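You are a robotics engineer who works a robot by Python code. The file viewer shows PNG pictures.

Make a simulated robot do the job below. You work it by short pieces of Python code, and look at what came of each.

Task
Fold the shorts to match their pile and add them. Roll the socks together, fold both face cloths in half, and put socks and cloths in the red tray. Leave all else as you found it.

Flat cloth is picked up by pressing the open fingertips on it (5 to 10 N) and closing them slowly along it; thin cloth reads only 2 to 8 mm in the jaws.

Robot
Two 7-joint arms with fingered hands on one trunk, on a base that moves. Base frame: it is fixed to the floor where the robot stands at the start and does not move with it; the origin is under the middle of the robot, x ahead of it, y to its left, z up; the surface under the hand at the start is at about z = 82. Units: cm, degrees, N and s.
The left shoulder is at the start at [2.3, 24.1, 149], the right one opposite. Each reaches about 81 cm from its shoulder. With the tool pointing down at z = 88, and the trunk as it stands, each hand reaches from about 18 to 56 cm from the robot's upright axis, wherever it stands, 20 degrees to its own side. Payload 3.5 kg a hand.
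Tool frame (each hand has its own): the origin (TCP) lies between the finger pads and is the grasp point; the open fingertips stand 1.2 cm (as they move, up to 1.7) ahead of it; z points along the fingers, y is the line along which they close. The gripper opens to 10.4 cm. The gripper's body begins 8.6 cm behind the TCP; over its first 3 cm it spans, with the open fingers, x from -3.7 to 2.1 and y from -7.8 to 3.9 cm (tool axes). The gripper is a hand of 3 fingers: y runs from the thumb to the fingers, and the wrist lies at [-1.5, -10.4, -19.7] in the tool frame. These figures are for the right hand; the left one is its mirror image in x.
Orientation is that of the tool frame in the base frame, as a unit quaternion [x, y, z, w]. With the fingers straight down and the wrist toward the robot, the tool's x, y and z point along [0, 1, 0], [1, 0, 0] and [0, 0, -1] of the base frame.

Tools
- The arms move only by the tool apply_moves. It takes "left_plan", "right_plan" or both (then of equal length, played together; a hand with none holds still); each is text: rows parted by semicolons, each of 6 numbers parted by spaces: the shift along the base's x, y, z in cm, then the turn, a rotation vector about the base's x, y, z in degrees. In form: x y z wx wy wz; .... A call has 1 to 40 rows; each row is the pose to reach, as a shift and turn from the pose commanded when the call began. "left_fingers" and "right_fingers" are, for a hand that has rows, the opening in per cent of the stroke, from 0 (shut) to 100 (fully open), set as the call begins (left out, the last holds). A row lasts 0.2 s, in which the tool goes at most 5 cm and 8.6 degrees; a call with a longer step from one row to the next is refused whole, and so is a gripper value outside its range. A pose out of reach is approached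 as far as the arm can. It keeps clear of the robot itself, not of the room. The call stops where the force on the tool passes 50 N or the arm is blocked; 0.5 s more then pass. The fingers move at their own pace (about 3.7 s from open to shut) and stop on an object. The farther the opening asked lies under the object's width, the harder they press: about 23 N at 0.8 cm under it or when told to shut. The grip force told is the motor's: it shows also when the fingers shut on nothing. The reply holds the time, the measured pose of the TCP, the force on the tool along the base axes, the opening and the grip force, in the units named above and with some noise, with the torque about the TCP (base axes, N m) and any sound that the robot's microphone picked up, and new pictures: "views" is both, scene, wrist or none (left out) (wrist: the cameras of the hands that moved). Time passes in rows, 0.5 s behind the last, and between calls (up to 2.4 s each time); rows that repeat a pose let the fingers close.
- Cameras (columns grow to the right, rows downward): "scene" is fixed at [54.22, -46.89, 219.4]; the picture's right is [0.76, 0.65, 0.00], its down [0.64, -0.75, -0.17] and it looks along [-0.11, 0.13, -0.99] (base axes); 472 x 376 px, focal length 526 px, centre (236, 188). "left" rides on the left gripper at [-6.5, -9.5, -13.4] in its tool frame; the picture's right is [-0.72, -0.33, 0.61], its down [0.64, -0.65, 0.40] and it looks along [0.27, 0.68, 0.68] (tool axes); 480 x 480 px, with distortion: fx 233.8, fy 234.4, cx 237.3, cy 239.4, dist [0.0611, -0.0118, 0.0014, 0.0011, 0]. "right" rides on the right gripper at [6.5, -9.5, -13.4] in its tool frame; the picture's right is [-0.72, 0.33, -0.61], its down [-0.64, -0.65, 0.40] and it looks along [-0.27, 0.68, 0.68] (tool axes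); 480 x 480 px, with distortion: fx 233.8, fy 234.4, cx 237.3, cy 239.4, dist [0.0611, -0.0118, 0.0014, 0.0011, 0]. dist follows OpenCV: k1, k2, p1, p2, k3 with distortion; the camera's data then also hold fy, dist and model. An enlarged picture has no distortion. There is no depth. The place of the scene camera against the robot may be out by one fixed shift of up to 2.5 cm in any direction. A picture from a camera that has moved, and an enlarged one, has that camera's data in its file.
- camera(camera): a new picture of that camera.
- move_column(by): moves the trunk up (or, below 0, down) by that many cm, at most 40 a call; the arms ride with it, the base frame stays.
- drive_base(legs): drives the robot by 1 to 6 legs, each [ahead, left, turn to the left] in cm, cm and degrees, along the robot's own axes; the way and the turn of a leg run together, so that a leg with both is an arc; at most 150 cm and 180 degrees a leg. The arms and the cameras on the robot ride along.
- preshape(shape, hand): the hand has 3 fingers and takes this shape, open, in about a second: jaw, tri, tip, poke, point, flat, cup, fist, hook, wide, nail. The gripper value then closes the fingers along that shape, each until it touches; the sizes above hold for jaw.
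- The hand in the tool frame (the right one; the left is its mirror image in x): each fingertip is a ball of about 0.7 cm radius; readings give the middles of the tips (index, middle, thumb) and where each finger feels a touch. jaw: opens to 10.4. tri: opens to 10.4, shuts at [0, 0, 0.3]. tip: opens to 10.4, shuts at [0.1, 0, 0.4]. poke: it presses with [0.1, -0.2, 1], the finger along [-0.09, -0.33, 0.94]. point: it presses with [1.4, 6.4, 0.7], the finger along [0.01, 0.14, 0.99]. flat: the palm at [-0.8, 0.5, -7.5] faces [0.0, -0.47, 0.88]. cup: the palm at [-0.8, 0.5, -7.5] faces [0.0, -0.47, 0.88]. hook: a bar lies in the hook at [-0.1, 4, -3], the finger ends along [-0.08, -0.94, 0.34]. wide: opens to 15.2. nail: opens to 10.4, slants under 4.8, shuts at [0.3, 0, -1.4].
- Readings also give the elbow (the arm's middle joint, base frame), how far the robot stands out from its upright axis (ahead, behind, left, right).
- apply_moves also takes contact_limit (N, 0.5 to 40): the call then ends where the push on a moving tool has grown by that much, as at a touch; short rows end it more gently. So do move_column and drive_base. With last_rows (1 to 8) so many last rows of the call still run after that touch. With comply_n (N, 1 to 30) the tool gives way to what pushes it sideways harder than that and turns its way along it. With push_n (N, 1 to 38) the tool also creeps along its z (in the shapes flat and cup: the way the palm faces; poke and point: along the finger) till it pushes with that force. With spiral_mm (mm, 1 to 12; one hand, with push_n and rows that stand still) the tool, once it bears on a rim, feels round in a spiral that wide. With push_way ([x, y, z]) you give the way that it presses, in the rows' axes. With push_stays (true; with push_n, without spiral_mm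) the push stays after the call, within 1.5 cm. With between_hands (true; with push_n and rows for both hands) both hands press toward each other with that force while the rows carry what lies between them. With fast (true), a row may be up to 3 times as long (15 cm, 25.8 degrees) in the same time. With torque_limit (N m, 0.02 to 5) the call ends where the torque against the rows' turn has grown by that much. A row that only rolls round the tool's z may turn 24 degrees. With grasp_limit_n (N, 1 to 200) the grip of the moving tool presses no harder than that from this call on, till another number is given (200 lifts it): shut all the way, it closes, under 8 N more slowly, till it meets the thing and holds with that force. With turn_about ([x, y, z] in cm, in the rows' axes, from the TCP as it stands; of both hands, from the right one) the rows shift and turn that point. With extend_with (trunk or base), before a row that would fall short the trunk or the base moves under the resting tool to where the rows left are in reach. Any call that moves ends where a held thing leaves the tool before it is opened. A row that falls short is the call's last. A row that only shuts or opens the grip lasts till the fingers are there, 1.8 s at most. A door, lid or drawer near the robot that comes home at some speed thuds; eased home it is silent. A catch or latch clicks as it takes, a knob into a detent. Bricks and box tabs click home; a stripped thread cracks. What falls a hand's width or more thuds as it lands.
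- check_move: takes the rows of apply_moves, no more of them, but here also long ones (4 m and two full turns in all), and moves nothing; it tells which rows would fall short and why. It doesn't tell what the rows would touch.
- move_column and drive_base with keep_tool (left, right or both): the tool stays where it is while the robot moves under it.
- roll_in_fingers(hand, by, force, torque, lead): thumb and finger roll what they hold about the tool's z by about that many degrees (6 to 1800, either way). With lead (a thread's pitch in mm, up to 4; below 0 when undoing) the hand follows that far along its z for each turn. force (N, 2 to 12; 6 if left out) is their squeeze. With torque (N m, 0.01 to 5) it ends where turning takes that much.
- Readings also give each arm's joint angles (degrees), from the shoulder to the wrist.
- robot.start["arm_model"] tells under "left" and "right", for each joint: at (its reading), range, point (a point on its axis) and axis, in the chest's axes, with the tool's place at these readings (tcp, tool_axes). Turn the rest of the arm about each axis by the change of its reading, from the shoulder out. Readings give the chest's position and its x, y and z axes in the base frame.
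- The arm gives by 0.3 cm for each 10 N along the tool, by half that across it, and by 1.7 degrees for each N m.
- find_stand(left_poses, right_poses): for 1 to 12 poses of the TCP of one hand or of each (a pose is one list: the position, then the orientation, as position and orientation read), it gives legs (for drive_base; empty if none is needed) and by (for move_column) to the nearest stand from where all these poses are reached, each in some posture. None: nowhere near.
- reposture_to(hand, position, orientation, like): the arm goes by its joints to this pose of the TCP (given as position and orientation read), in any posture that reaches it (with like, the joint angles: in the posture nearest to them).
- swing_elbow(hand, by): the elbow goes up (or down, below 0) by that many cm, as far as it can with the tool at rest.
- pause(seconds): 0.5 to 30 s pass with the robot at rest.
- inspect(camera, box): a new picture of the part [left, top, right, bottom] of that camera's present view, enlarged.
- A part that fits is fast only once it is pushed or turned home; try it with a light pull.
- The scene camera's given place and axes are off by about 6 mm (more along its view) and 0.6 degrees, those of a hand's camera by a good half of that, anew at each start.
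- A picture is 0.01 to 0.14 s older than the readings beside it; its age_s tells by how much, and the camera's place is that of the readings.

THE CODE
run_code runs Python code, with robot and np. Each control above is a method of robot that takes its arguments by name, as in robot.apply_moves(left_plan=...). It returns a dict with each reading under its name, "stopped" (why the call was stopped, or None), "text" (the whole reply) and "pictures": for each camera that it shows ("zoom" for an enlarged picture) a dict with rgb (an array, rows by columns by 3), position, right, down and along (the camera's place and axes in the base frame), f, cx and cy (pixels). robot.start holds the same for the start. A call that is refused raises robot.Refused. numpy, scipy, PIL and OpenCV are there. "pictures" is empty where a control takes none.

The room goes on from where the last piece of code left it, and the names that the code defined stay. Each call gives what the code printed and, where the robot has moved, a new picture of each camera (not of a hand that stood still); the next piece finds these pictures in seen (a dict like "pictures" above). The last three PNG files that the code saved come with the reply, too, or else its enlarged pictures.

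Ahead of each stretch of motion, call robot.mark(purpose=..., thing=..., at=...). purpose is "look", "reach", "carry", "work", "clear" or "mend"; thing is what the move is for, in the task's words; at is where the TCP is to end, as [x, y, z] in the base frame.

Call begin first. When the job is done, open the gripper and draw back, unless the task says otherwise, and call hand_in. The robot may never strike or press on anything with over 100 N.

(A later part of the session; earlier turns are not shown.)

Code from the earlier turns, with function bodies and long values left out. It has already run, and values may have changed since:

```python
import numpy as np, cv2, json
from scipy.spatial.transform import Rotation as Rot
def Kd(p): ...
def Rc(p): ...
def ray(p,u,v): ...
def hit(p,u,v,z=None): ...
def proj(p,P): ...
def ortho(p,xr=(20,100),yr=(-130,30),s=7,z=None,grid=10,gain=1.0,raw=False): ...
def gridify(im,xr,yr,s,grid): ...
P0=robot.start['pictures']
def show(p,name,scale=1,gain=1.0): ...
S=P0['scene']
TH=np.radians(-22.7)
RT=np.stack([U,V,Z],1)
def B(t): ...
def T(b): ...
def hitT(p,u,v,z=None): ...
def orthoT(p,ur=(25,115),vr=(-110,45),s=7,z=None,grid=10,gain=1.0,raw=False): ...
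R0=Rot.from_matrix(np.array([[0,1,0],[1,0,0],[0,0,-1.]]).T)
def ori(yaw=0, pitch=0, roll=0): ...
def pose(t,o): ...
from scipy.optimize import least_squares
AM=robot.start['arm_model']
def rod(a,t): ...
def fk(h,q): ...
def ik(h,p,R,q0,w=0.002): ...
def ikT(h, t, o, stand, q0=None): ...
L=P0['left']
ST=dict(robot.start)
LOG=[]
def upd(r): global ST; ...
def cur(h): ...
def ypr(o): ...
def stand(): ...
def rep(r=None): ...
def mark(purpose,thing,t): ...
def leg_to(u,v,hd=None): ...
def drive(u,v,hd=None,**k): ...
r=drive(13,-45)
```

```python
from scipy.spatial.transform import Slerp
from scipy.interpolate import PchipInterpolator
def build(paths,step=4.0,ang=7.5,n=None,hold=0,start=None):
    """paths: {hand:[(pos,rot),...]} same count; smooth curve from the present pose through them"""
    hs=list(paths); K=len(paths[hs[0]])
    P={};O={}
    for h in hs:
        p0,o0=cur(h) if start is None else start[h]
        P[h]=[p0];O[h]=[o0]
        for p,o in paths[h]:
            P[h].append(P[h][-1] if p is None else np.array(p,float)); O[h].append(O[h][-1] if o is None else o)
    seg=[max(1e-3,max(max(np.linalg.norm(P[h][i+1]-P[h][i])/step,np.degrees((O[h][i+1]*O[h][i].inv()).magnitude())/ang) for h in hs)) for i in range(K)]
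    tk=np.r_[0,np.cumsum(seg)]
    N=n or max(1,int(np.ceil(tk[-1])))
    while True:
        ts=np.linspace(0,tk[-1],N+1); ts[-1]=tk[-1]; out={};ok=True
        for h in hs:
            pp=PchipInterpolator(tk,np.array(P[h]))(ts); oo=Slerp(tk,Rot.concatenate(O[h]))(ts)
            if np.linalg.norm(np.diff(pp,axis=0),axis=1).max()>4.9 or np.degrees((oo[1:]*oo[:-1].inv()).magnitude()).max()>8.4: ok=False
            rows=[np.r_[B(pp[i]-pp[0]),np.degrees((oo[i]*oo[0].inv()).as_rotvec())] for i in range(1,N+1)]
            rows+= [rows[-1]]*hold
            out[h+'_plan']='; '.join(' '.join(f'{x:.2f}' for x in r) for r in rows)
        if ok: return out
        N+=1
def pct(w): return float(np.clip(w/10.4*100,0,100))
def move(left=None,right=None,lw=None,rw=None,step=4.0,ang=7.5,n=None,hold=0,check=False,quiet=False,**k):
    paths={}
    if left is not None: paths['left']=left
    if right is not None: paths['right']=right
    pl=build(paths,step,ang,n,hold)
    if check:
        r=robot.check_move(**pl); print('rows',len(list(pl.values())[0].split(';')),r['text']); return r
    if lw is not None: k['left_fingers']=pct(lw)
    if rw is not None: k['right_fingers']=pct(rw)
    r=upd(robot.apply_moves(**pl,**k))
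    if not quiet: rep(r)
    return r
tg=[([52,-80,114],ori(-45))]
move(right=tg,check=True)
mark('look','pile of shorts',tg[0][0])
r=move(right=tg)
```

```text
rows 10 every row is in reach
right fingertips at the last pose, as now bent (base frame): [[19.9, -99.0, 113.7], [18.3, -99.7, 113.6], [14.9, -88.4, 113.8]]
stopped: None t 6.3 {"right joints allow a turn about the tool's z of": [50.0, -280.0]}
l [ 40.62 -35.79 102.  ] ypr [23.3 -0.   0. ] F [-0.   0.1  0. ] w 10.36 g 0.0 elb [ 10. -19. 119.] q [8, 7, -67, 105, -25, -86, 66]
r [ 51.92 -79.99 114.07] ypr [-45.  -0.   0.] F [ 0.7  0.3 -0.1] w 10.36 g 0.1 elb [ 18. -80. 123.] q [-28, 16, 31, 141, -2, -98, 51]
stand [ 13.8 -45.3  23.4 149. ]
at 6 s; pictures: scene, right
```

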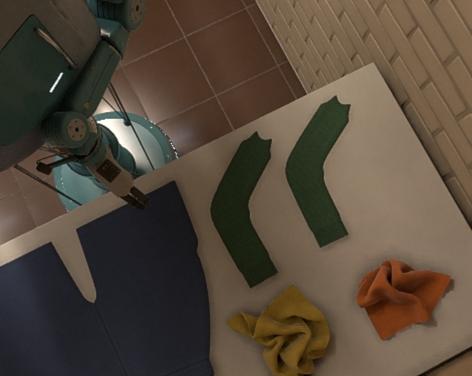

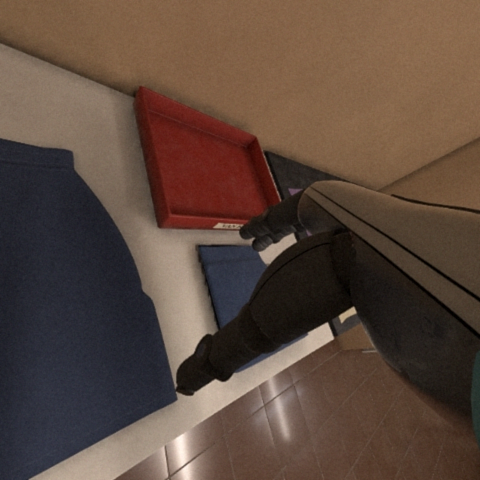

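```python
PR1=seen['right']
orthoT(PR1,ur=(25,120),vr=(-190,-50),s=7,gain=1.6).save('o1.png')
r=robot.inspect(camera='right',box=[180,200,380,400]); Z1=r['pictures']['zoom']; show(Z1,'a.png',gain=2.0,scale=2)
r=robot.inspect(camera='right',box=[120,70,340,290]); Z2=r['pictures']['zoom']; show(Z2,'b.png',gain=1.8,scale=2)
```

```text
at 6 s; pictures: o1.png, a.png, b.png
```

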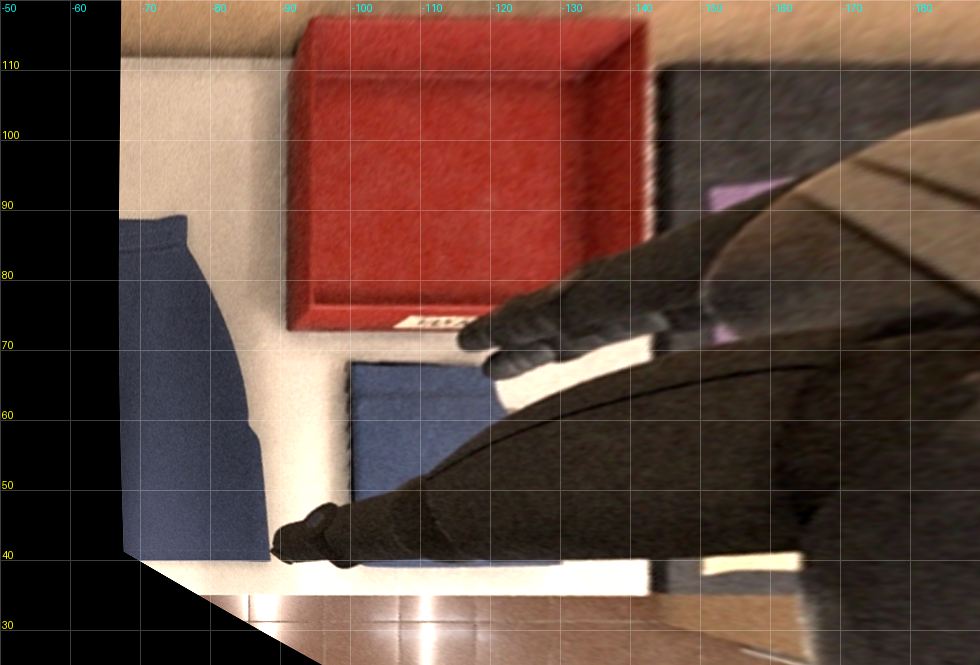

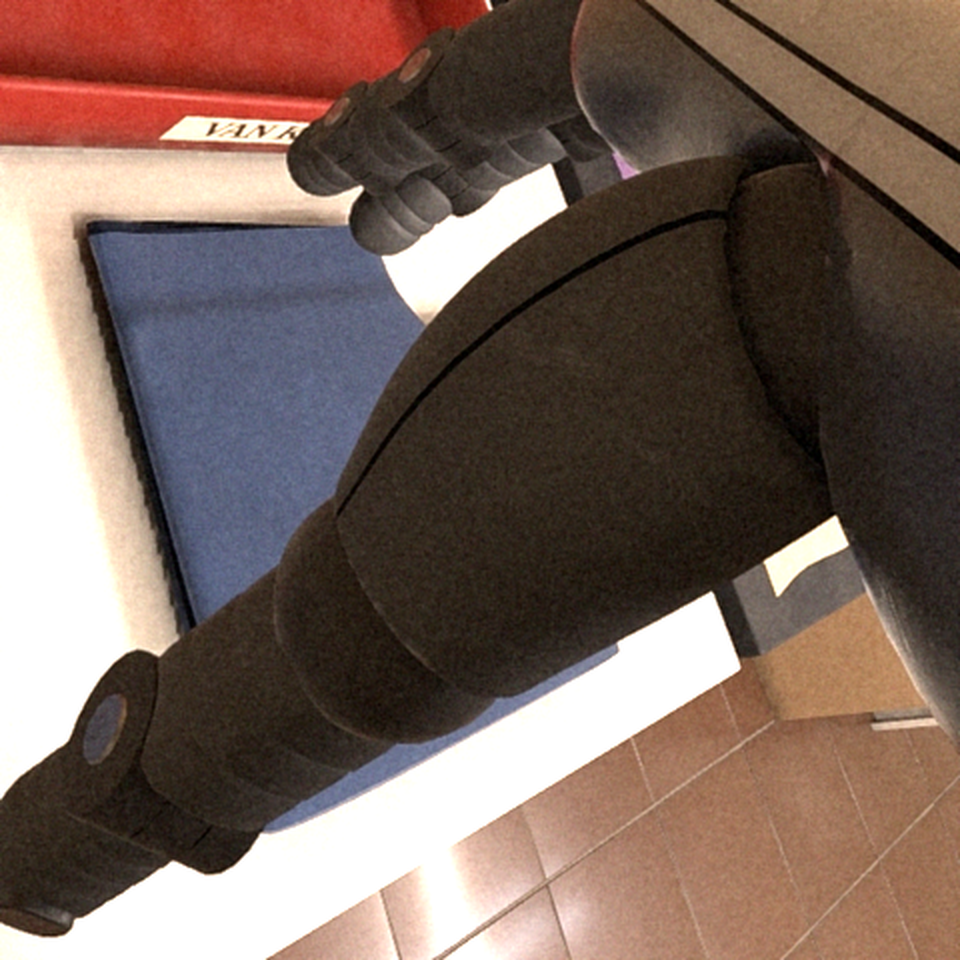

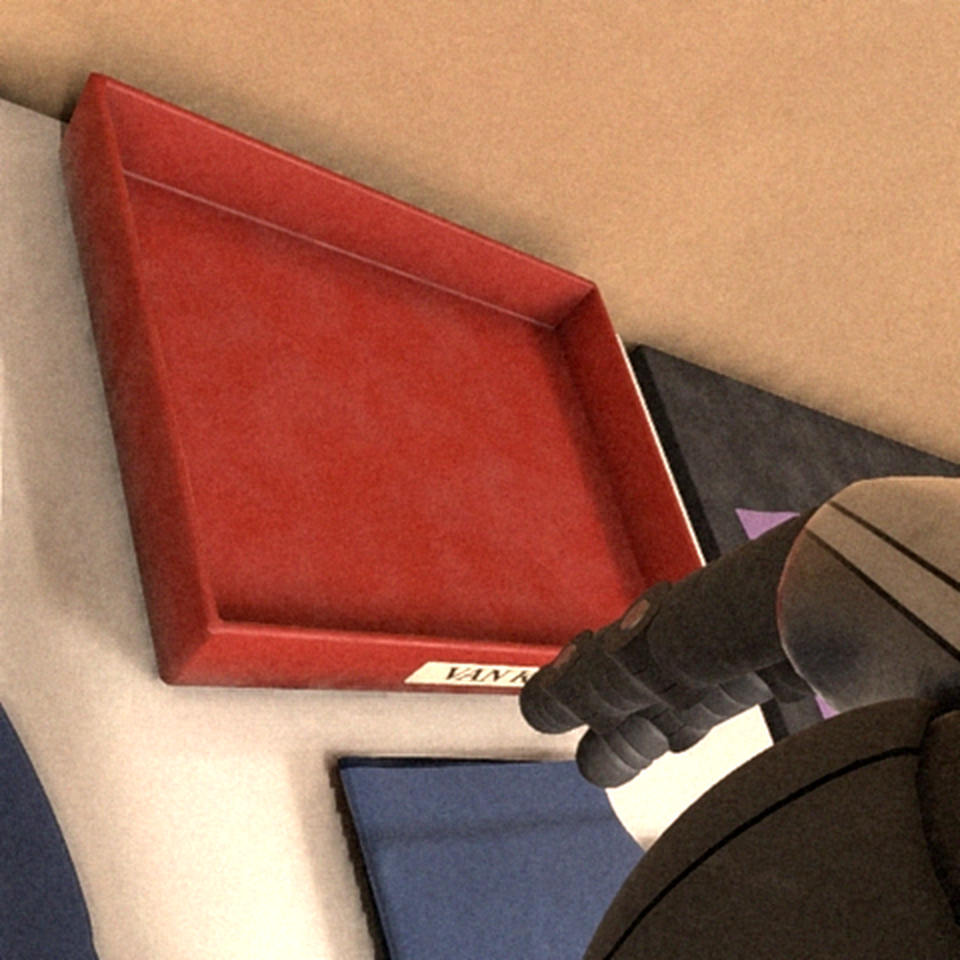

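```python
def campose(h,t,o):
    sx=1 if h=='right' else -1
    p=P0[h]; o0=Rot.from_quat(robot.start[h+'_orientation']); p0=np.array(robot.start[h+'_position'])
    D=o*o0.inv(); q=dict(p); q['position']=B(t)+D.apply(p['position']-p0)
    for k in('right','down','along'): q[k]=D.apply(p[k])
    return q
HM=np.zeros((480,480),np.uint8)
cv2.fillPoly(HM,[np.array([(236,232),(300,185),(330,178),(480,205),(480,480),(475,440),(420,400),(352,310),(245,365),(185,398),(172,385),(200,335),(250,300),(270,262),(250,252)])],1)
def vis(h,t,o,pts):
    uv=proj(campose(h,t,o),np.array([B(p) for p in pts]))
    out=[]
    for u,v in uv:
        uu=u if h=='right' else 474.6-u
        out.append(bool(5<u<475 and 5<v<475 and 0<=uu<480 and not HM[int(v),int(uu)]))
    return uv.round(0),out
pts=[(u,v,84) for u in(38,52,68) for v in(-98,-114,-131)]
for t,o in [([42,-88,112],ori(-85)),([36,-92,110],ori(-75)),([40,-92,106],ori(-80)),([34,-92,106],ori(-65))]:
    uv,ok=vis('right',t,o,pts); print(t,ypr(o),sum(ok),uv.astype(int).tolist()); move(right=[(t,o)],check=True)
```

```text
[42, -88, 112] [-85.  -0.   0.] 9 [[178, 301], [217, 248], [243, 211], [119, 250], [173, 205], [209, 175], [35, 181], [114, 148], [164, 127]]
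rows 6 every row is in reach
right fingertips at the last pose, as now bent (base frame): [[3.7, -103.1, 111.6], [2.0, -102.7, 111.5], [6.6, -91.8, 111.8]]
[36, -92, 110] [-75.  -0.   0.] 9 [[149, 298], [207, 249], [244, 218], [92, 231], [165, 197], [212, 176], [18, 146], [114, 133], [173, 124]]
rows 6 every row is in reach
right fingertips at the last pose, as now bent (base frame): [[-2.4, -104.6, 109.6], [-4.1, -104.5, 109.5], [-1.4, -92.9, 109.8]]
[40, -92, 106] [-80.  -0.   0.] 9 [[173, 308], [223, 250], [256, 213], [107, 241], [177, 197], [220, 170], [15, 152], [115, 130], [175, 116]]
rows 5 every row is in reach
right fingertips at the last pose, as now bent (base frame): [[0.8, -106.1, 105.6], [-0.9, -105.8, 105.5], [2.8, -94.5, 105.8]]
[34, -92, 106] [-65.  -0.   0.] 8 [[158, 284], [224, 248], [265, 226], [113, 208], [189, 191], [238, 180], [61, 121], [150, 126], [207, 128]]
rows 6 every row is in reach
right fingertips at the last pose, as now bent (base frame): [[-3.2, -103.8, 105.6], [-4.9, -103.9, 105.5], [-4.3, -92.1, 105.8]]
at 6 s; pictures: scene
```

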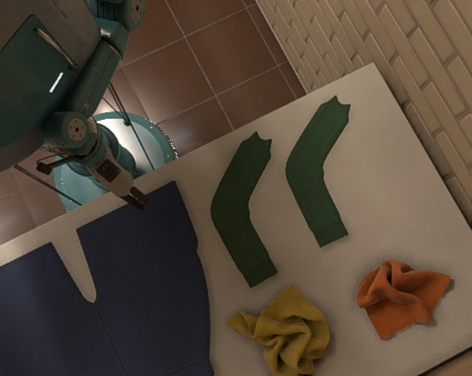

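```python
tg=[([36,-92,108],ori(-74))]
mark('look','pile of shorts',tg[0][0])
r=move(right=tg)
PR2=robot.camera(camera='right')['pictures']['right']
r=robot.inspect(camera='right',box=[10,80,270,340]); Z3=r['pictures']['zoom']; show(Z3,'a.png',gain=1.8,scale=2)
orthoT(PR2,ur=(25,85),vr=(-145,-85),s=14,z=84,gain=1.8,grid=5).save('o1.png')
```

```text
stopped: None t 8.0 {"right joints allow a turn about the tool's z of": [50.0, -260.0]}
l [ 40.59 -35.78 102.01] ypr [23.3 -0.   0. ] F [-0.   0.1 -0.1] w 10.36 g 0.0 elb [ 10. -19. 119.] q [8, 7, -66, 105, -24, -86, 66]
r [ 36.02 -92.08 107.96] ypr [-73.7  -0.1   0.1] F [0.2 1.  0.1] w 10.36 g 0.0 elb [  4. -78. 131.] q [-57, 1, 44, 135, 1, -76, 74]
stand [ 13.8 -45.3  23.4 149. ]
at 8 s; pictures: scene, right, a.png, o1.png
```

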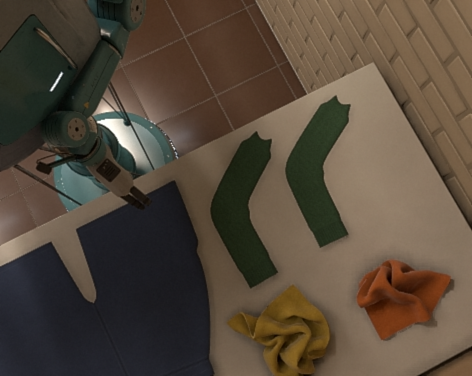

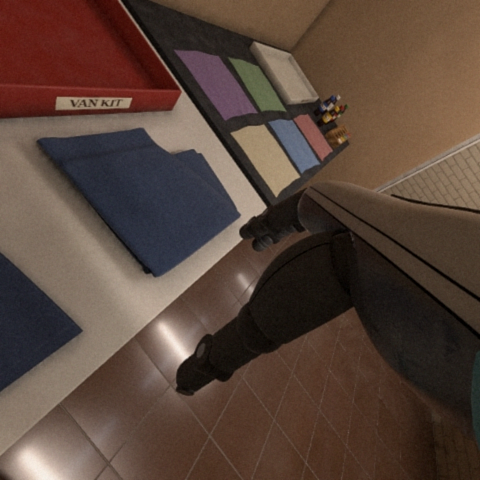

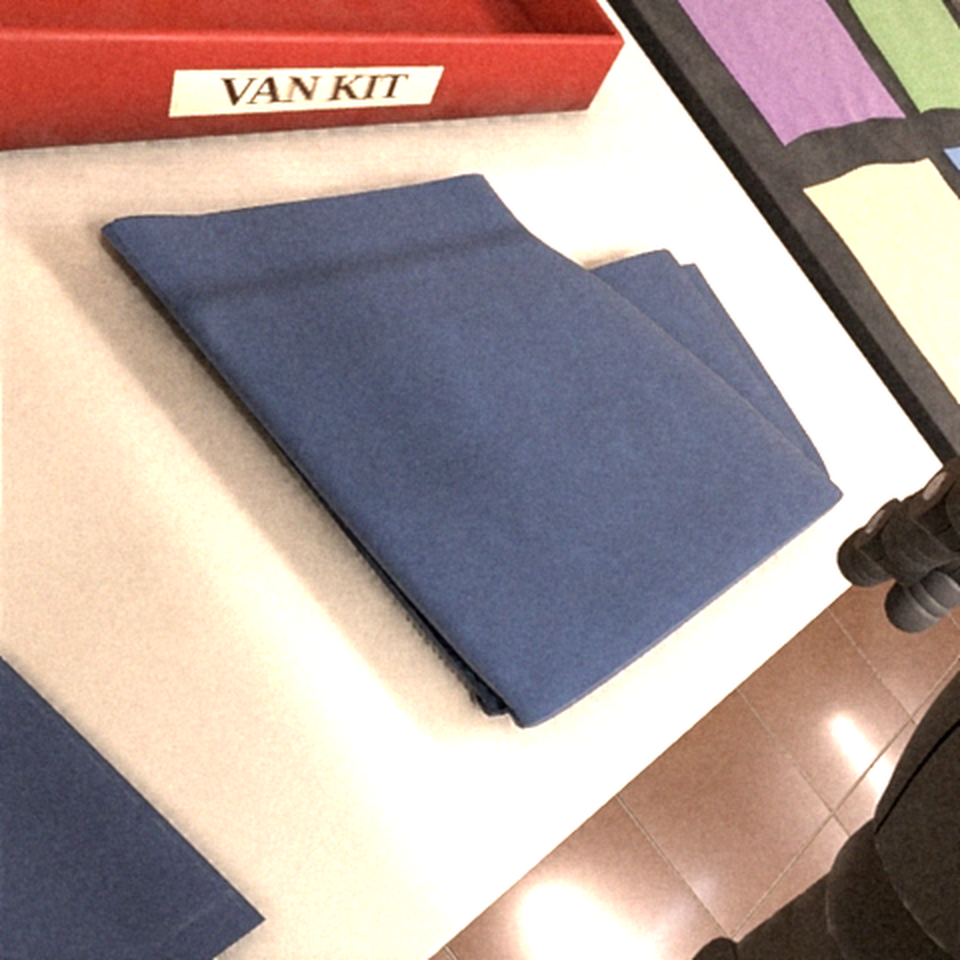

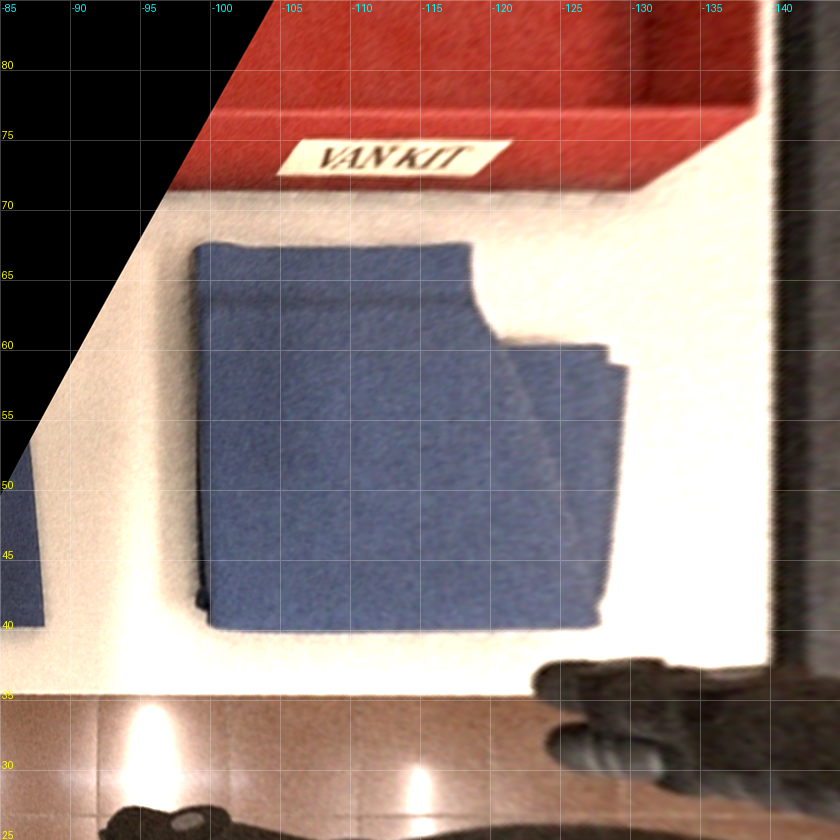

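```python
r=robot.inspect(camera='right',box=[100,205,180,285]); Z4=r['pictures']['zoom']; show(Z4,'a.png',gain=2.8,scale=2)
r=robot.inspect(camera='right',box=[160,135,250,225]); Z5=r['pictures']['zoom']; show(Z5,'b.png',gain=1.8,scale=2)
r=robot.inspect(camera='right',box=[25,120,125,230]); Z6=r['pictures']['zoom']; show(Z6,'c.png',gain=2.8,scale=2)
def tri(obs):
    A=np.zeros((3,3));b=np.zeros(3)
    for p,u,v in obs:
        d=ray(p,u,v);M=np.eye(3)-np.outer(d,d);A+=M;b+=M@np.array(p['position'])
    X=np.linalg.solve(A,b)
    return T(X).round(2),[round(float(np.linalg.norm(np.cross(X-p['position'],ray(p,u,v)))),2) for p,u,v in obs]
print('pile far-left',tri([(Z1,89/2,235/2),(Z3,104/2,230/2)]))
print('pile near-right',tri([(Z1,618/2,650/2),(Z3,841/2,493/2)]))
print('shorts hem right',tri([(PR1,176,400),(Z3,265/2,918/2)]))
print('label low-left',tri([(Z2,406/2,683/2),(Z3,169/2,116/2)]))
print('label top-left',tri([(Z2,428/2,661/2),(Z3,174/2,69/2)]))
```

```text
pile far-left (array([ 66.66, -98.61,  84.55]), [0.13, 0.13])
pile near-right (array([  40.27, -124.89,   86.21]), [0.12, 0.12])
shorts hem right (array([ 40.08, -88.37,  82.54]), [0.2, 0.2])
label low-left (array([  71.65, -104.15,   84.88]), [0.05, 0.05])
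label top-left (array([  71.95, -104.29,   87.14]), [0.1, 0.1])
at 8 s; pictures: a.png, b.png, c.png
```

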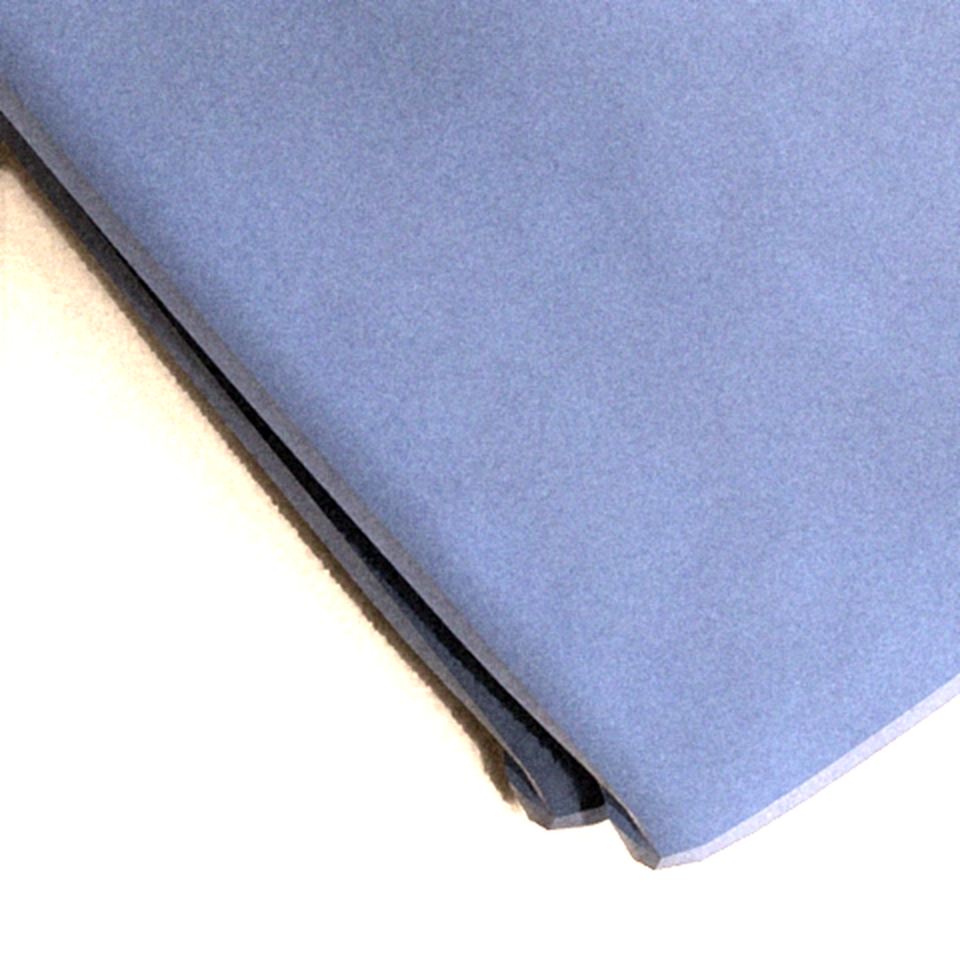

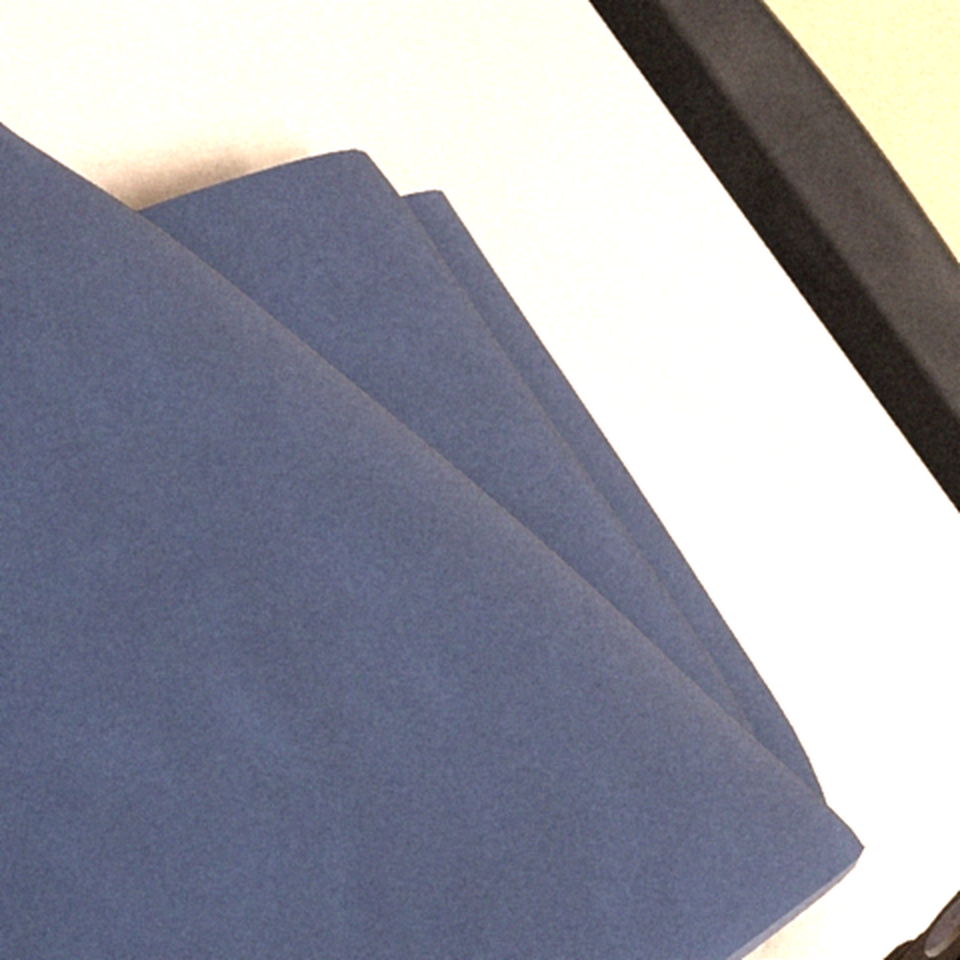

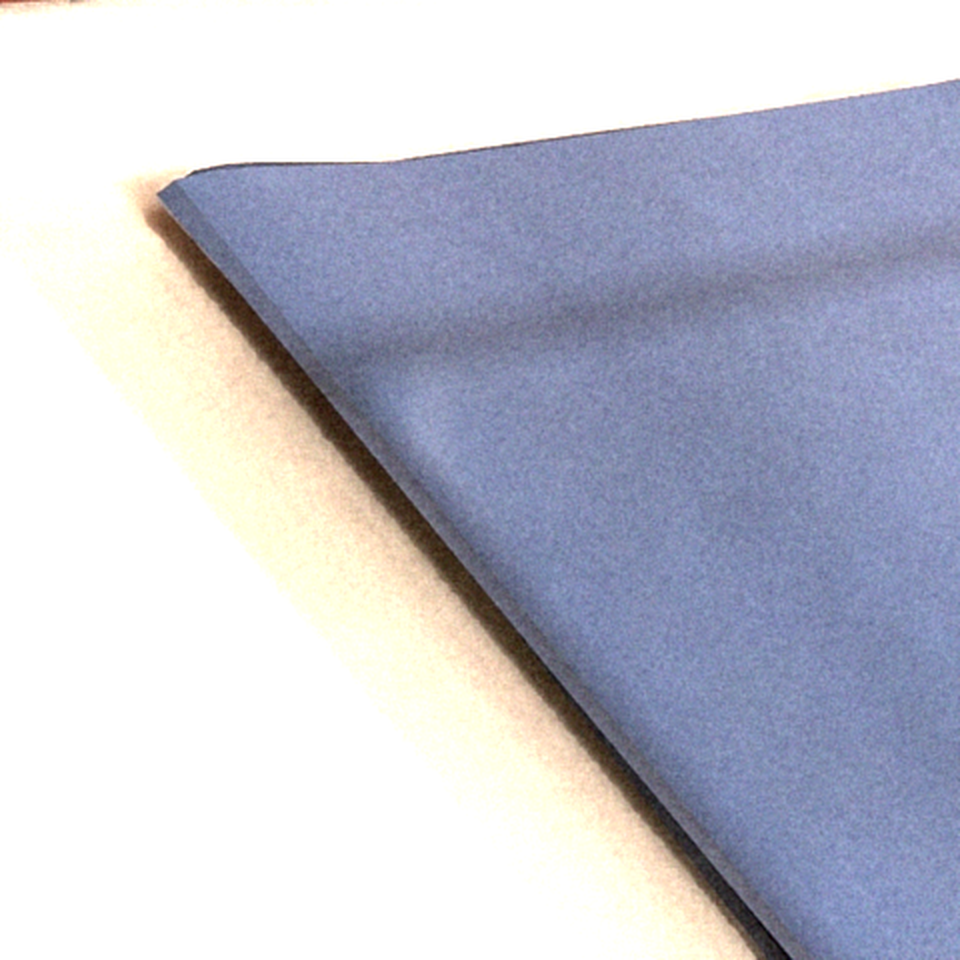

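```python
PL1=robot.camera(camera='left')['pictures']['left']
S1=robot.camera(camera='scene')['pictures']['scene']
show(PL1,'a.png',scale=2,gain=2.0); show(PR1,'b.png',scale=2,gain=1.8); show(S1,'c.png',scale=2,gain=1.8)
```

```text
at 8 s; pictures: a.png, b.png, c.png
```

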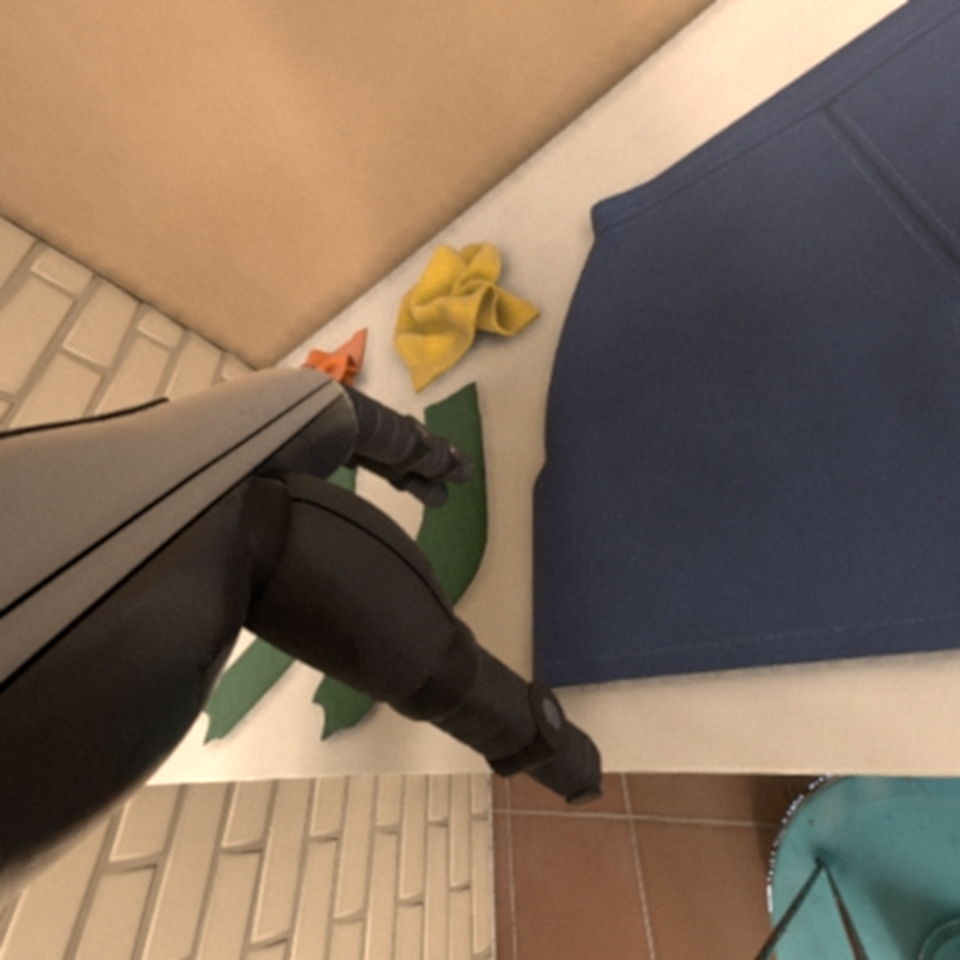

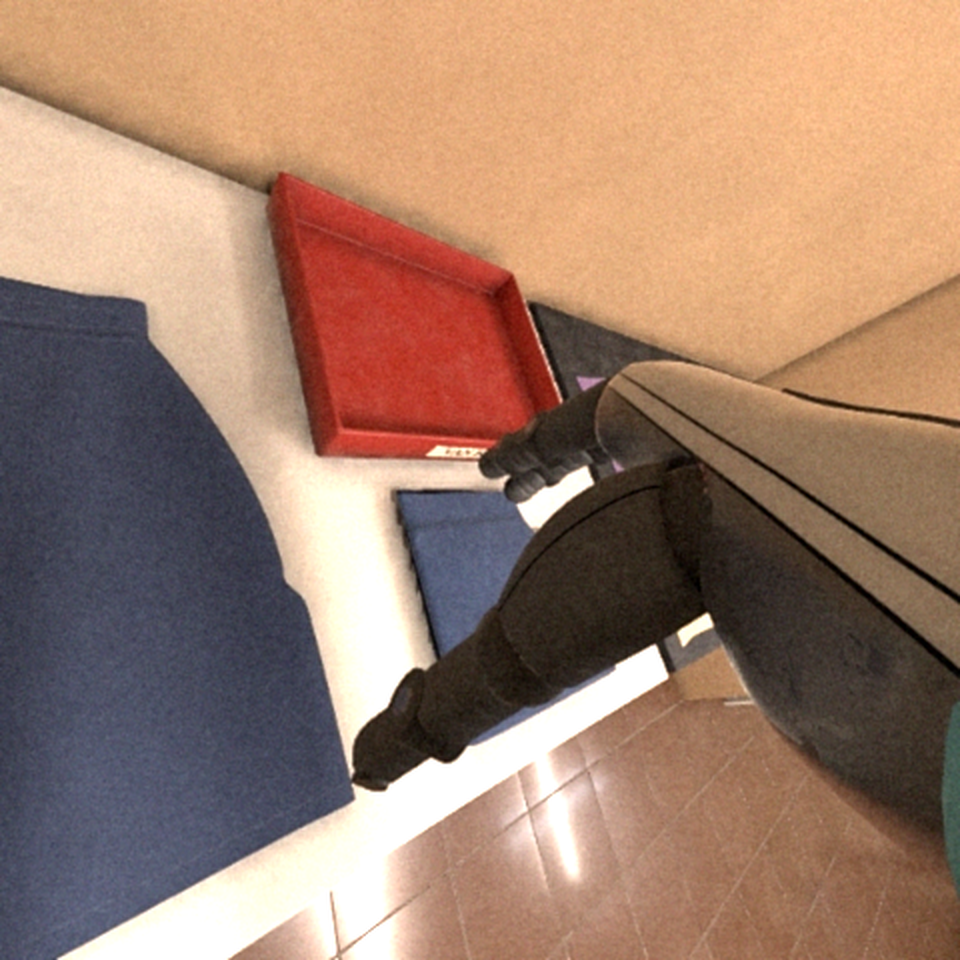

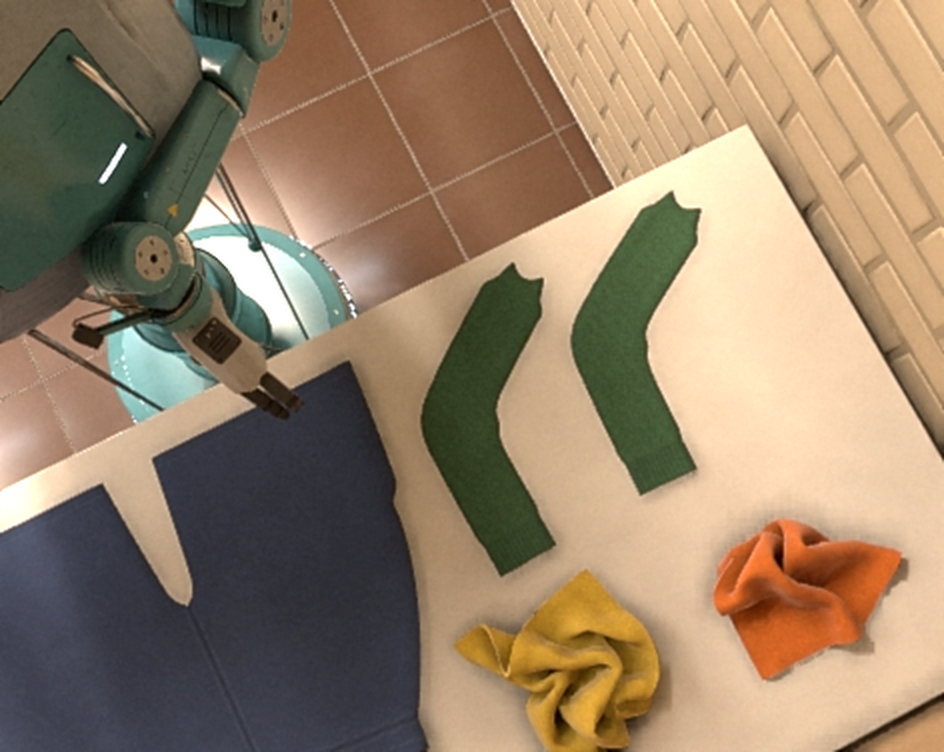

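```python
def corr(p,x):
    """x: shift (cam axes, cm) and turn (cam axes, deg)"""
    q=dict(p); R=Rc(p); q['position']=np.array(p['position'])+R.T@x[:3]
    Rn=(R.T@Rot.from_rotvec(np.radians(x[3:6])).as_matrix()).T
    q['right'],q['down'],q['along']=Rn; return q
obs=[('scene',S,dict(A=(695,470),B=(641,494),C=(556,545),D=(502,575),E=(700,209),F=(672,191),G=(543,279),H=(513,262),I=(349,361),J=(187,606),Y=(587,570),N=(396,503))),
('right',P0['right'],dict(A=(388,259),B=(417,318),C=(484,407),G=(93,334),H=(42,376),I=(292,697),J=(643,857),W=(802,781),Y=(489,385))),
('left',P0['left'],dict(A=(585,228),B=(657,186),C=(798,79),E=(471,516),F=(491,547),G=(721,434),H=(782,464),Y=(757,80))),
('left',PL1,dict(C=(424,408),D=(475,382),F=(205,744),G=(313,701),H=(322,740),I=(534,686),K=(591,208),Y=(416,392))),
('right',PR1,dict(W=(146,302),X=(353,799))),
('right',PR2,dict(X=(163,662))),
]
obs[-1]=('right',Z3,dict(X=(265,918)))
names=sorted({k for _,_,d in obs for k in d}); cams=['scene','right','left']
X0=[]
for nme in names:
    for c,p,d in obs:
        if nme in d: X0.append(hit(p,d[nme][0]/2,d[nme][1]/2)); break
X0=np.array(X0)
tipobs=[('right',P0['right'],robot.start,[(494,463),(518,490),(372,768)]),('left',P0['left'],robot.start,[(458,467),(434,492),(583,778)])]
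def tips(r,h): return np.array(r[h+'_position'])+Rot.from_quat(r[h+'_orientation']).apply(r[h+'_fingertips'])
for h,p,r,uv in tipobs: print(h,(proj(p,tips(r,h))*2).round(0).tolist(),uv)
print((proj(S1,tips(ST,'left'))*2).round(0), (proj(S,tips(robot.start,'right'))*2).round(0),(proj(S,tips(robot.start,'left'))*2).round(0))
def res(x,v=False):
    cx={c:x[6*i:6*i+6] for i,c in enumerate(cams)}; zt=x[18]; X=x[19:].reshape(-1,3); out=[]
    for c,p,d in obs:
        q=corr(p,cx[c])
        for k,uv in d.items():
            e=(proj(q,X[names.index(k)])-np.array(uv)/2)*(234/p['f'] if c!='scene' else 1)
            out+=list(e/0.6)
            if v: print(c,k,e.round(1),end='; ')
    out+=list((X[:,2]-zt)/0.25)
    out+=list(cx['scene']/[1.5,1.5,1.5,.6,.6,.6])+list(cx['right']/[.3,.3,.3,.35,.35,.35])+list(cx['left']/[.3,.3,.3,.35,.35,.35])+[(zt-82.3)/.6]
    return np.array(out)
sol=least_squares(res,np.r_[np.zeros(18),82.3,X0.ravel()],loss='soft_l1')
res(sol.x,True);print()
CX={c:sol.x[6*i:6*i+6] for i,c in enumerate(cams)}; print({k:v.round(2) for k,v in CX.items()},sol.x[18])
for k,x in zip(names,sol.x[19:].reshape(-1,3)): print(k,T(x).round(1))
for h,p,r,uv in tipobs: print(h,(proj(corr(p,CX[h]),tips(r,h))*2).round(0).tolist(),uv)
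q=corr(S1,CX['scene']);print((proj(q,tips(ST,'left'))*2).round(0), (proj(q,tips(robot.start,'right'))*2).round(0),(proj(q,tips(robot.start,'left'))*2).round(0))
```

```text
right [[491.0, 468.0], [517.0, 490.0], [386.0, 739.0]] [(494, 463), (518, 490), (372, 768)]
left [[455.0, 464.0], [432.0, 487.0], [560.0, 743.0]] [(458, 467), (434, 492), (583, 778)]
[[291. 423.]
 [301. 413.]
 [217. 353.]] [[399. 358.]
 [390. 370.]
 [319. 297.]] [[586. 150.]
 [595. 140.]
 [513.  85.]]
scene A [0.3 0.2]; scene B [-0.3  0.1]; scene C [0.2 0.6]; scene D [-0.2  0.4]; scene E [-0.  -0.1]; scene F [-0.2  0.1]; scene G [ 0.  -0.5]; scene H [-0.1 -0. ]; scene I [ 0.1 -0.1]; scene J [ 0.6 -0.2]; scene Y [-0.2 -0.2]; scene N [ 0. -0.]; right A [-0.4  0.1]; right B [ 0.1 -0. ]; right C [-1.8 -0.4]; right G [-0.1  0.1]; right H [0.  0.1]; right I [ 0.1 -0.2]; right J [0.5 0.1]; right W [-0.4  0.4]; right Y [0.4 0.1]; left A [ 0.2 -0. ]; left B [-0.2  0.1]; left C [ 0.  -0.4]; left E [-0.  -0.1]; left F [-0.1 -0. ]; left G [0.1 0. ]; left H [-0.1  0.1]; left Y [-0.3  0. ]; left C [0.5 0.8]; left D [-0.2  0.3]; left F [-0.2 -0.1]; left G [-0.1 -0.6]; left H [-0.2 -0.1]; left I [0.4 0.2]; left K [-0.  0.]; left Y [0.2 0. ]; right W [-0.  -0.3]; right X [ 0.  -0.7]; right X [0.1 0.6]; 
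{'scene': array([-0.22,  0.97,  2.44,  0.01,  0.21, -0.03]), 'right': array([ 0.04,  0.19,  0.12, -0.01, -0.16, -0.29]), 'left': array([-0.22, -0.02,  0.01, -0.02, -0.16,  0.07])} 82.56735260600065
A [72.4  7.7 83. ]
B [71.9  0.  82.6]
C [ 72.9 -12.5  82.8]
D [ 73.  -20.3  82.6]
E [42.2 25.1 82.5]
F [38.3 23.  82.4]
G [41.2  2.1 82.5]
H [37.5 -0.5 82.5]
I [ 39.7 -25.5  82.7]
J [ 58.5 -57.1  81.8]
K [ 89.5 -37.6  82.6]
N [ 58.9 -28.2  82.6]
W [ 88.2 -76.6  82.6]
X [ 39.9 -88.4  82.6]
Y [ 77.2 -10.5  82.5]
right [[491.0, 464.0], [517.0, 486.0], [383.0, 734.0]] [(494, 463), (518, 490), (372, 768)]
left [[461.0, 464.0], [438.0, 487.0], [570.0, 744.0]] [(458, 467), (434, 492), (583, 778)]
[[286. 416.]
 [296. 405.]
 [210. 344.]] [[395. 349.]
 [386. 361.]
 [314. 286.]] [[586. 137.]
 [595. 128.]
 [512.  71.]]
at 8 s; pictures: none, as the robot has not moved
```

```python
def fix(p,c): return corr(p,CX[c])
def cam(c): return fix(robot.camera(camera=c)['pictures'][c],c)
def zoom(c,box): return fix(robot.inspect(camera=c,box=box)['pictures']['zoom'],c)
TZ=82.5
def emu(st,left=None,right=None):
    """check poses as if the robot stood at st"""
    s0=stand(); dR=Rot.from_euler('z',s0[2]-st[2],degrees=True); pl={}
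    for h,path in(('left',left),('right',right)):
        if path is None: continue
        p0,o0=cur(h); rows=[]
        for p,o in path:
            pp=dR.apply(np.array(p,float)-[st[0],st[1],st[3]])+[s0[0],s0[1],s0[3]]; oo=dR*o
            rows.append(np.r_[B(pp-p0),np.degrees((oo*o0.inv()).as_rotvec())])
        pl[h+'_plan']='; '.join(' '.join(f'{x:.2f}' for x in r) for r in rows)
    t=robot.check_move(**pl)['text']
    return '\n'.join(l for l in t.split('\n') if 'fingertips' not in l)
def home(st,h):
    s=1 if h=='left' else -1
    return (Rot.from_euler('z',st[2],degrees=True).apply([40,s*24,0])+[st[0],st[1],st[3]-25],ori(st[2]))
zg=83.7
print('start')
for st in [(13.8,-45.3,23.4,120),(14.5,-45.3,30,120),(14.5,-48,35,120),(14.5,-52,40,120)]:
    for yf in (0,20):
        print(st,yf,emu(st,left=[home(st,'left'),([43,-27.5,zg],ori(0)),([43,-38,104],ori(0))],right=[home(st,'right'),([85,-39.5,zg],ori(yf)),([85,-45,96],ori(yf))]))
```

```text
start
(13.8, -45.3, 23.4, 120) 0 right hand would fall short: row 1, 2 (row 1: joint 4 at its end (1 is at the shoulder); short by 42.6 cm and 83.0 degrees; another posture of the arm reaches the last pose; with extend_with the robot looks for a place from which the rows are in reach)
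(13.8, -45.3, 23.4, 120) 20 right hand would fall short: row 1, 2 (row 1: joint 4 at its end (1 is at the shoulder); short by 42.6 cm and 83.0 degrees; another posture of the arm reaches the last pose; with extend_with the robot looks for a place from which the rows are in reach)
(14.5, -45.3, 30, 120) 0 right hand would fall short: row 1, 2 (row 1: joint 4 at its end (1 is at the shoulder); short by 42.6 cm and 83.0 degrees; another posture of the arm reaches the last pose; with extend_with the robot looks for a place from which the rows are in reach)
(14.5, -45.3, 30, 120) 20 right hand would fall short: row 1, 2 (row 1: joint 4 at its end (1 is at the shoulder); short by 42.6 cm and 83.0 degrees; another posture of the arm reaches the last pose; with extend_with the robot looks for a place from which the rows are in reach)
(14.5, -48, 35, 120) 0 right hand would fall short: row 1, 2 (row 1: joint 4 at its end (1 is at the shoulder); short by 42.6 cm and 83.0 degrees; another posture of the arm reaches the last pose; with extend_with the robot looks for a place from which the rows are in reach)
(14.5, -48, 35, 120) 20 right hand would fall short: row 1, 2 (row 1: joint 4 at its end (1 is at the shoulder); short by 42.6 cm and 83.0 degrees; another posture of the arm reaches the last pose; with extend_with the robot looks for a place from which the rows are in reach)
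(14.5, -52, 40, 120) 0 right hand would fall short: row 1, 2 (row 1: joint 4 at its end (1 is at the shoulder); short by 42.6 cm and 83.0 degrees; another posture of the arm reaches the last pose; with extend_with the robot looks for a place from which the rows are in reach)
(14.5, -52, 40, 120) 20 right hand would fall short: row 1, 2 (row 1: joint 4 at its end (1 is at the shoulder); short by 42.6 cm and 83.0 degrees; another posture of the arm reaches the last pose; with extend_with the robot looks for a place from which the rows are in reach)
at 8 s; pictures: scene
```

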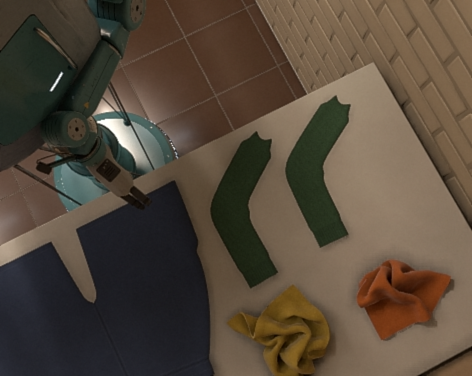

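```python
print('end')
for st in [(14.5,-88,35,120),(14.5,-92,40,120),(14.5,-96,45,120),(14.5,-100,55,120)]:
    for rl in (0,25):
        print(st,rl,emu(st,left=[home(st,'left'),([43,-76,104],ori(0)),([43,-86.5,zg+1],ori(-10,0,rl))],right=[home(st,'right'),([85,-69,96],ori(15,0,20)),([85,-74.5,zg+1],ori(15,0,40))]))
print(ori(0,0,30).apply([0,0,1])@RT)
```

```text
end
(14.5, -88, 35, 120) 0 left hand would fall short: row 3 (row 3: the arm would meet the robot's body; short by 16.3 cm and 7.0 degrees; the last pose is in reach with the trunk moved by 10.0 cm; with extend_with the robot looks for a place from which the rows are in reach)
right hand would fall short: row 1, 2 (row 1: joint 4 at its end (1 is at the shoulder); short by 42.6 cm and 83.0 degrees; another posture of the arm reaches the last pose; with extend_with the robot looks for a place from which the rows are in reach)
(14.5, -88, 35, 120) 25 left hand would fall short: row 3 (row 3: the arm would meet the robot's body; short by 17.9 cm and 22.0 degrees; no clear posture reaches the last pose from here; it does with the base -10.0 cm ahead and 0.0 to the left; it does with the tool turned by [-2.0, 29.0, 9.0] degrees about the base axes; with extend_with the robot looks for a place from which the rows are in reach)
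right hand would fall short: row 1, 2 (row 1: joint 4 at its end (1 is at the shoulder); short by 42.6 cm and 83.0 degrees; another posture of the arm reaches the last pose; with extend_with the robot looks for a place from which the rows are in reach)
(14.5, -92, 40, 120) 0 left hand would fall short: row 3 (row 3: the arm would meet the robot's body; short by 13.2 cm and 6.0 degrees; the last pose is in reach with the trunk moved by 5.0 cm; with extend_with the robot looks for a place from which the rows are in reach)
right hand would fall short: row 1, 2 (row 1: joint 4 at its end (1 is at the shoulder); short by 42.6 cm and 83.0 degrees; another posture of the arm reaches the last pose; with extend_with the robot looks for a place from which the rows are in reach)
(14.5, -92, 40, 120) 25 left hand would fall short: row 3 (row 3: the arm would meet the robot's body; short by 16.1 cm and 20.0 degrees; the last pose is in reach with the trunk moved by 15.0 cm; with extend_with the robot looks for a place from which the rows are in reach)
right hand would fall short: row 1, 2 (row 1: joint 4 at its end (1 is at the shoulder); short by 42.6 cm and 83.0 degrees; another posture of the arm reaches the last pose; with extend_with the robot looks for a place from which the rows are in reach)
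(14.5, -96, 45, 120) 0 left hand would fall short: row 3 (row 3: the arm would meet the robot's body; short by 6.2 cm and 3.0 degrees; another posture of the arm reaches the last pose; with extend_with the robot looks for a place from which the rows are in reach)
right hand would fall short: row 1, 2 (row 1: joint 4 at its end (1 is at the shoulder); short by 42.6 cm and 83.0 degrees; another posture of the arm reaches the last pose; with extend_with the robot looks for a place from which the rows are in reach)
(14.5, -96, 45, 120) 25 left hand would fall short: row 3 (row 3: the arm would meet the robot's body; short by 13.0 cm and 16.0 degrees; the last pose is in reach with the trunk moved by 10.0 cm; with extend_with the robot looks for a place from which the rows are in reach)
right hand would fall short: row 1, 2 (row 1: joint 4 at its end (1 is at the shoulder); short by 42.6 cm and 83.0 degrees; another posture of the arm reaches the last pose; with extend_with the robot looks for a place from which the rows are in reach)
(14.5, -100, 55, 120) 0 right hand would fall short: row 1, 2 (row 1: joint 4 at its end (1 is at the shoulder); short by 42.6 cm and 83.0 degrees; another posture of the arm reaches the last pose; with extend_with the robot looks for a place from which the rows are in reach)
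(14.5, -100, 55, 120) 25 left hand would fall short: row 3 (row 3: the arm would meet the robot's body; short by 8.4 cm and 11.0 degrees; the last pose is in reach with the trunk moved by 10.0 cm; with extend_with the robot looks for a place from which the rows are in reach)
right hand would fall short: row 1, 2 (row 1: joint 4 at its end (1 is at the shoulder); short by 42.6 cm and 83.0 degrees; another posture of the arm reaches the last pose; with extend_with the robot looks for a place from which the rows are in reach)
[-3.38270613e-17  5.00000000e-01 -8.66025404e-01]
at 8 s; pictures: scene
```

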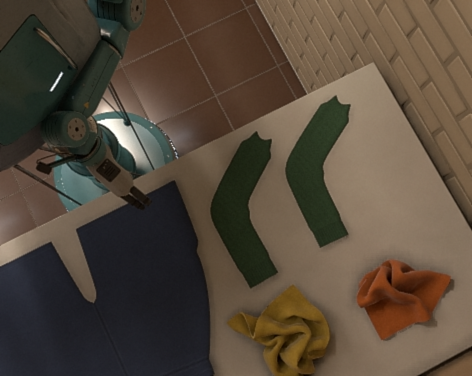

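```python
def emu(st,left=None,right=None,pre={}):
    s0=stand(); dR=Rot.from_euler('z',s0[2]-st[2],degrees=True); pl={}
    for h,path in(('left',left),('right',right)):
        if path is None: continue
        p0,o0=cur(h); rows=[]
        for p,o in pre.get(h,[]): rows.append(np.r_[B(np.array(p)-p0),np.degrees((o*o0.inv()).as_rotvec())])
        for p,o in path:
            pp=dR.apply(np.array(p,float)-[st[0],st[1],st[3]])+[s0[0],s0[1],s0[3]]; oo=dR*o
            rows.append(np.r_[B(pp-p0),np.degrees((oo*o0.inv()).as_rotvec())])
        pl[h+'_plan']='; '.join(' '.join(f'{x:.2f}' for x in r) for r in rows)
    t=robot.check_move(**pl)['text']
    return '\n'.join(l.replace('; with extend_with the robot looks for a place from which the rows are in reach','') for l in t.split('\n') if 'fingertips' not in l)
pre={'left':[([48,-28,106],ori(23))],'right':[([62,-72,112],ori(10))]}
print('start')
for st in [(14.5,-56,40,121),(14.5,-54,40,121),(14.5,-58,44,121),(14,-56,42,123)]:
    for yf in (0,15):
        print(st,yf,emu(st,left=[home(st,'left'),([43,-27.5,zg],ori(0)),([43,-37,103],ori(0))],right=[home(st,'right'),([85,-39.5,zg],ori(yf)),([85,-44,95],ori(yf,0,15))],pre=pre))
print('end')
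for st in [(14.5,-98,40,121),(14.5,-96,40,121),(14.5,-100,44,121),(14,-98,42,123)]:
    for rl in (0,15):
        print(st,rl,emu(st,left=[home(st,'left'),([43,-79,103],ori(0)),([43,-86.5,zg+1],ori(-10,0,rl))],right=[home(st,'right'),([85,-69,95],ori(10,0,20)),([85,-74.5,zg+1],ori(10,0,45))],pre=pre))
```

```text
start
(14.5, -56, 40, 121) 0 every row is in reach
(14.5, -56, 40, 121) 15 every row is in reach
(14.5, -54, 40, 121) 0 every row is in reach
(14.5, -54, 40, 121) 15 every row is in reach
(14.5, -58, 44, 121) 0 every row is in reach
(14.5, -58, 44, 121) 15 every row is in reach
(14, -56, 42, 123) 0 every row is in reach
(14, -56, 42, 123) 15 every row is in reach
end
(14.5, -98, 40, 121) 0 every row is in reach
(14.5, -98, 40, 121) 15 left hand would fall short: row 4 (row 4: the arm would meet the robot's body; short by 9.3 cm and 9.0 degrees; the last pose is in reach with the trunk moved by 5.0 cm)
(14.5, -96, 40, 121) 0 left hand would fall short: row 4 (row 4: the arm would meet the robot's body; short by 7.7 cm and 3.0 degrees; another posture of the arm reaches the last pose)
(14.5, -96, 40, 121) 15 left hand would fall short: row 4 (row 4: the arm would meet the robot's body; short by 12.4 cm and 11.0 degrees; the last pose is in reach with the trunk moved by 5.0 cm)
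(14.5, -100, 44, 121) 0 every row is in reach
(14.5, -100, 44, 121) 15 every row is in reach
(14, -98, 42, 123) 0 every row is in reach
(14, -98, 42, 123) 15 every row is in reach
at 8 s; pictures: scene
```

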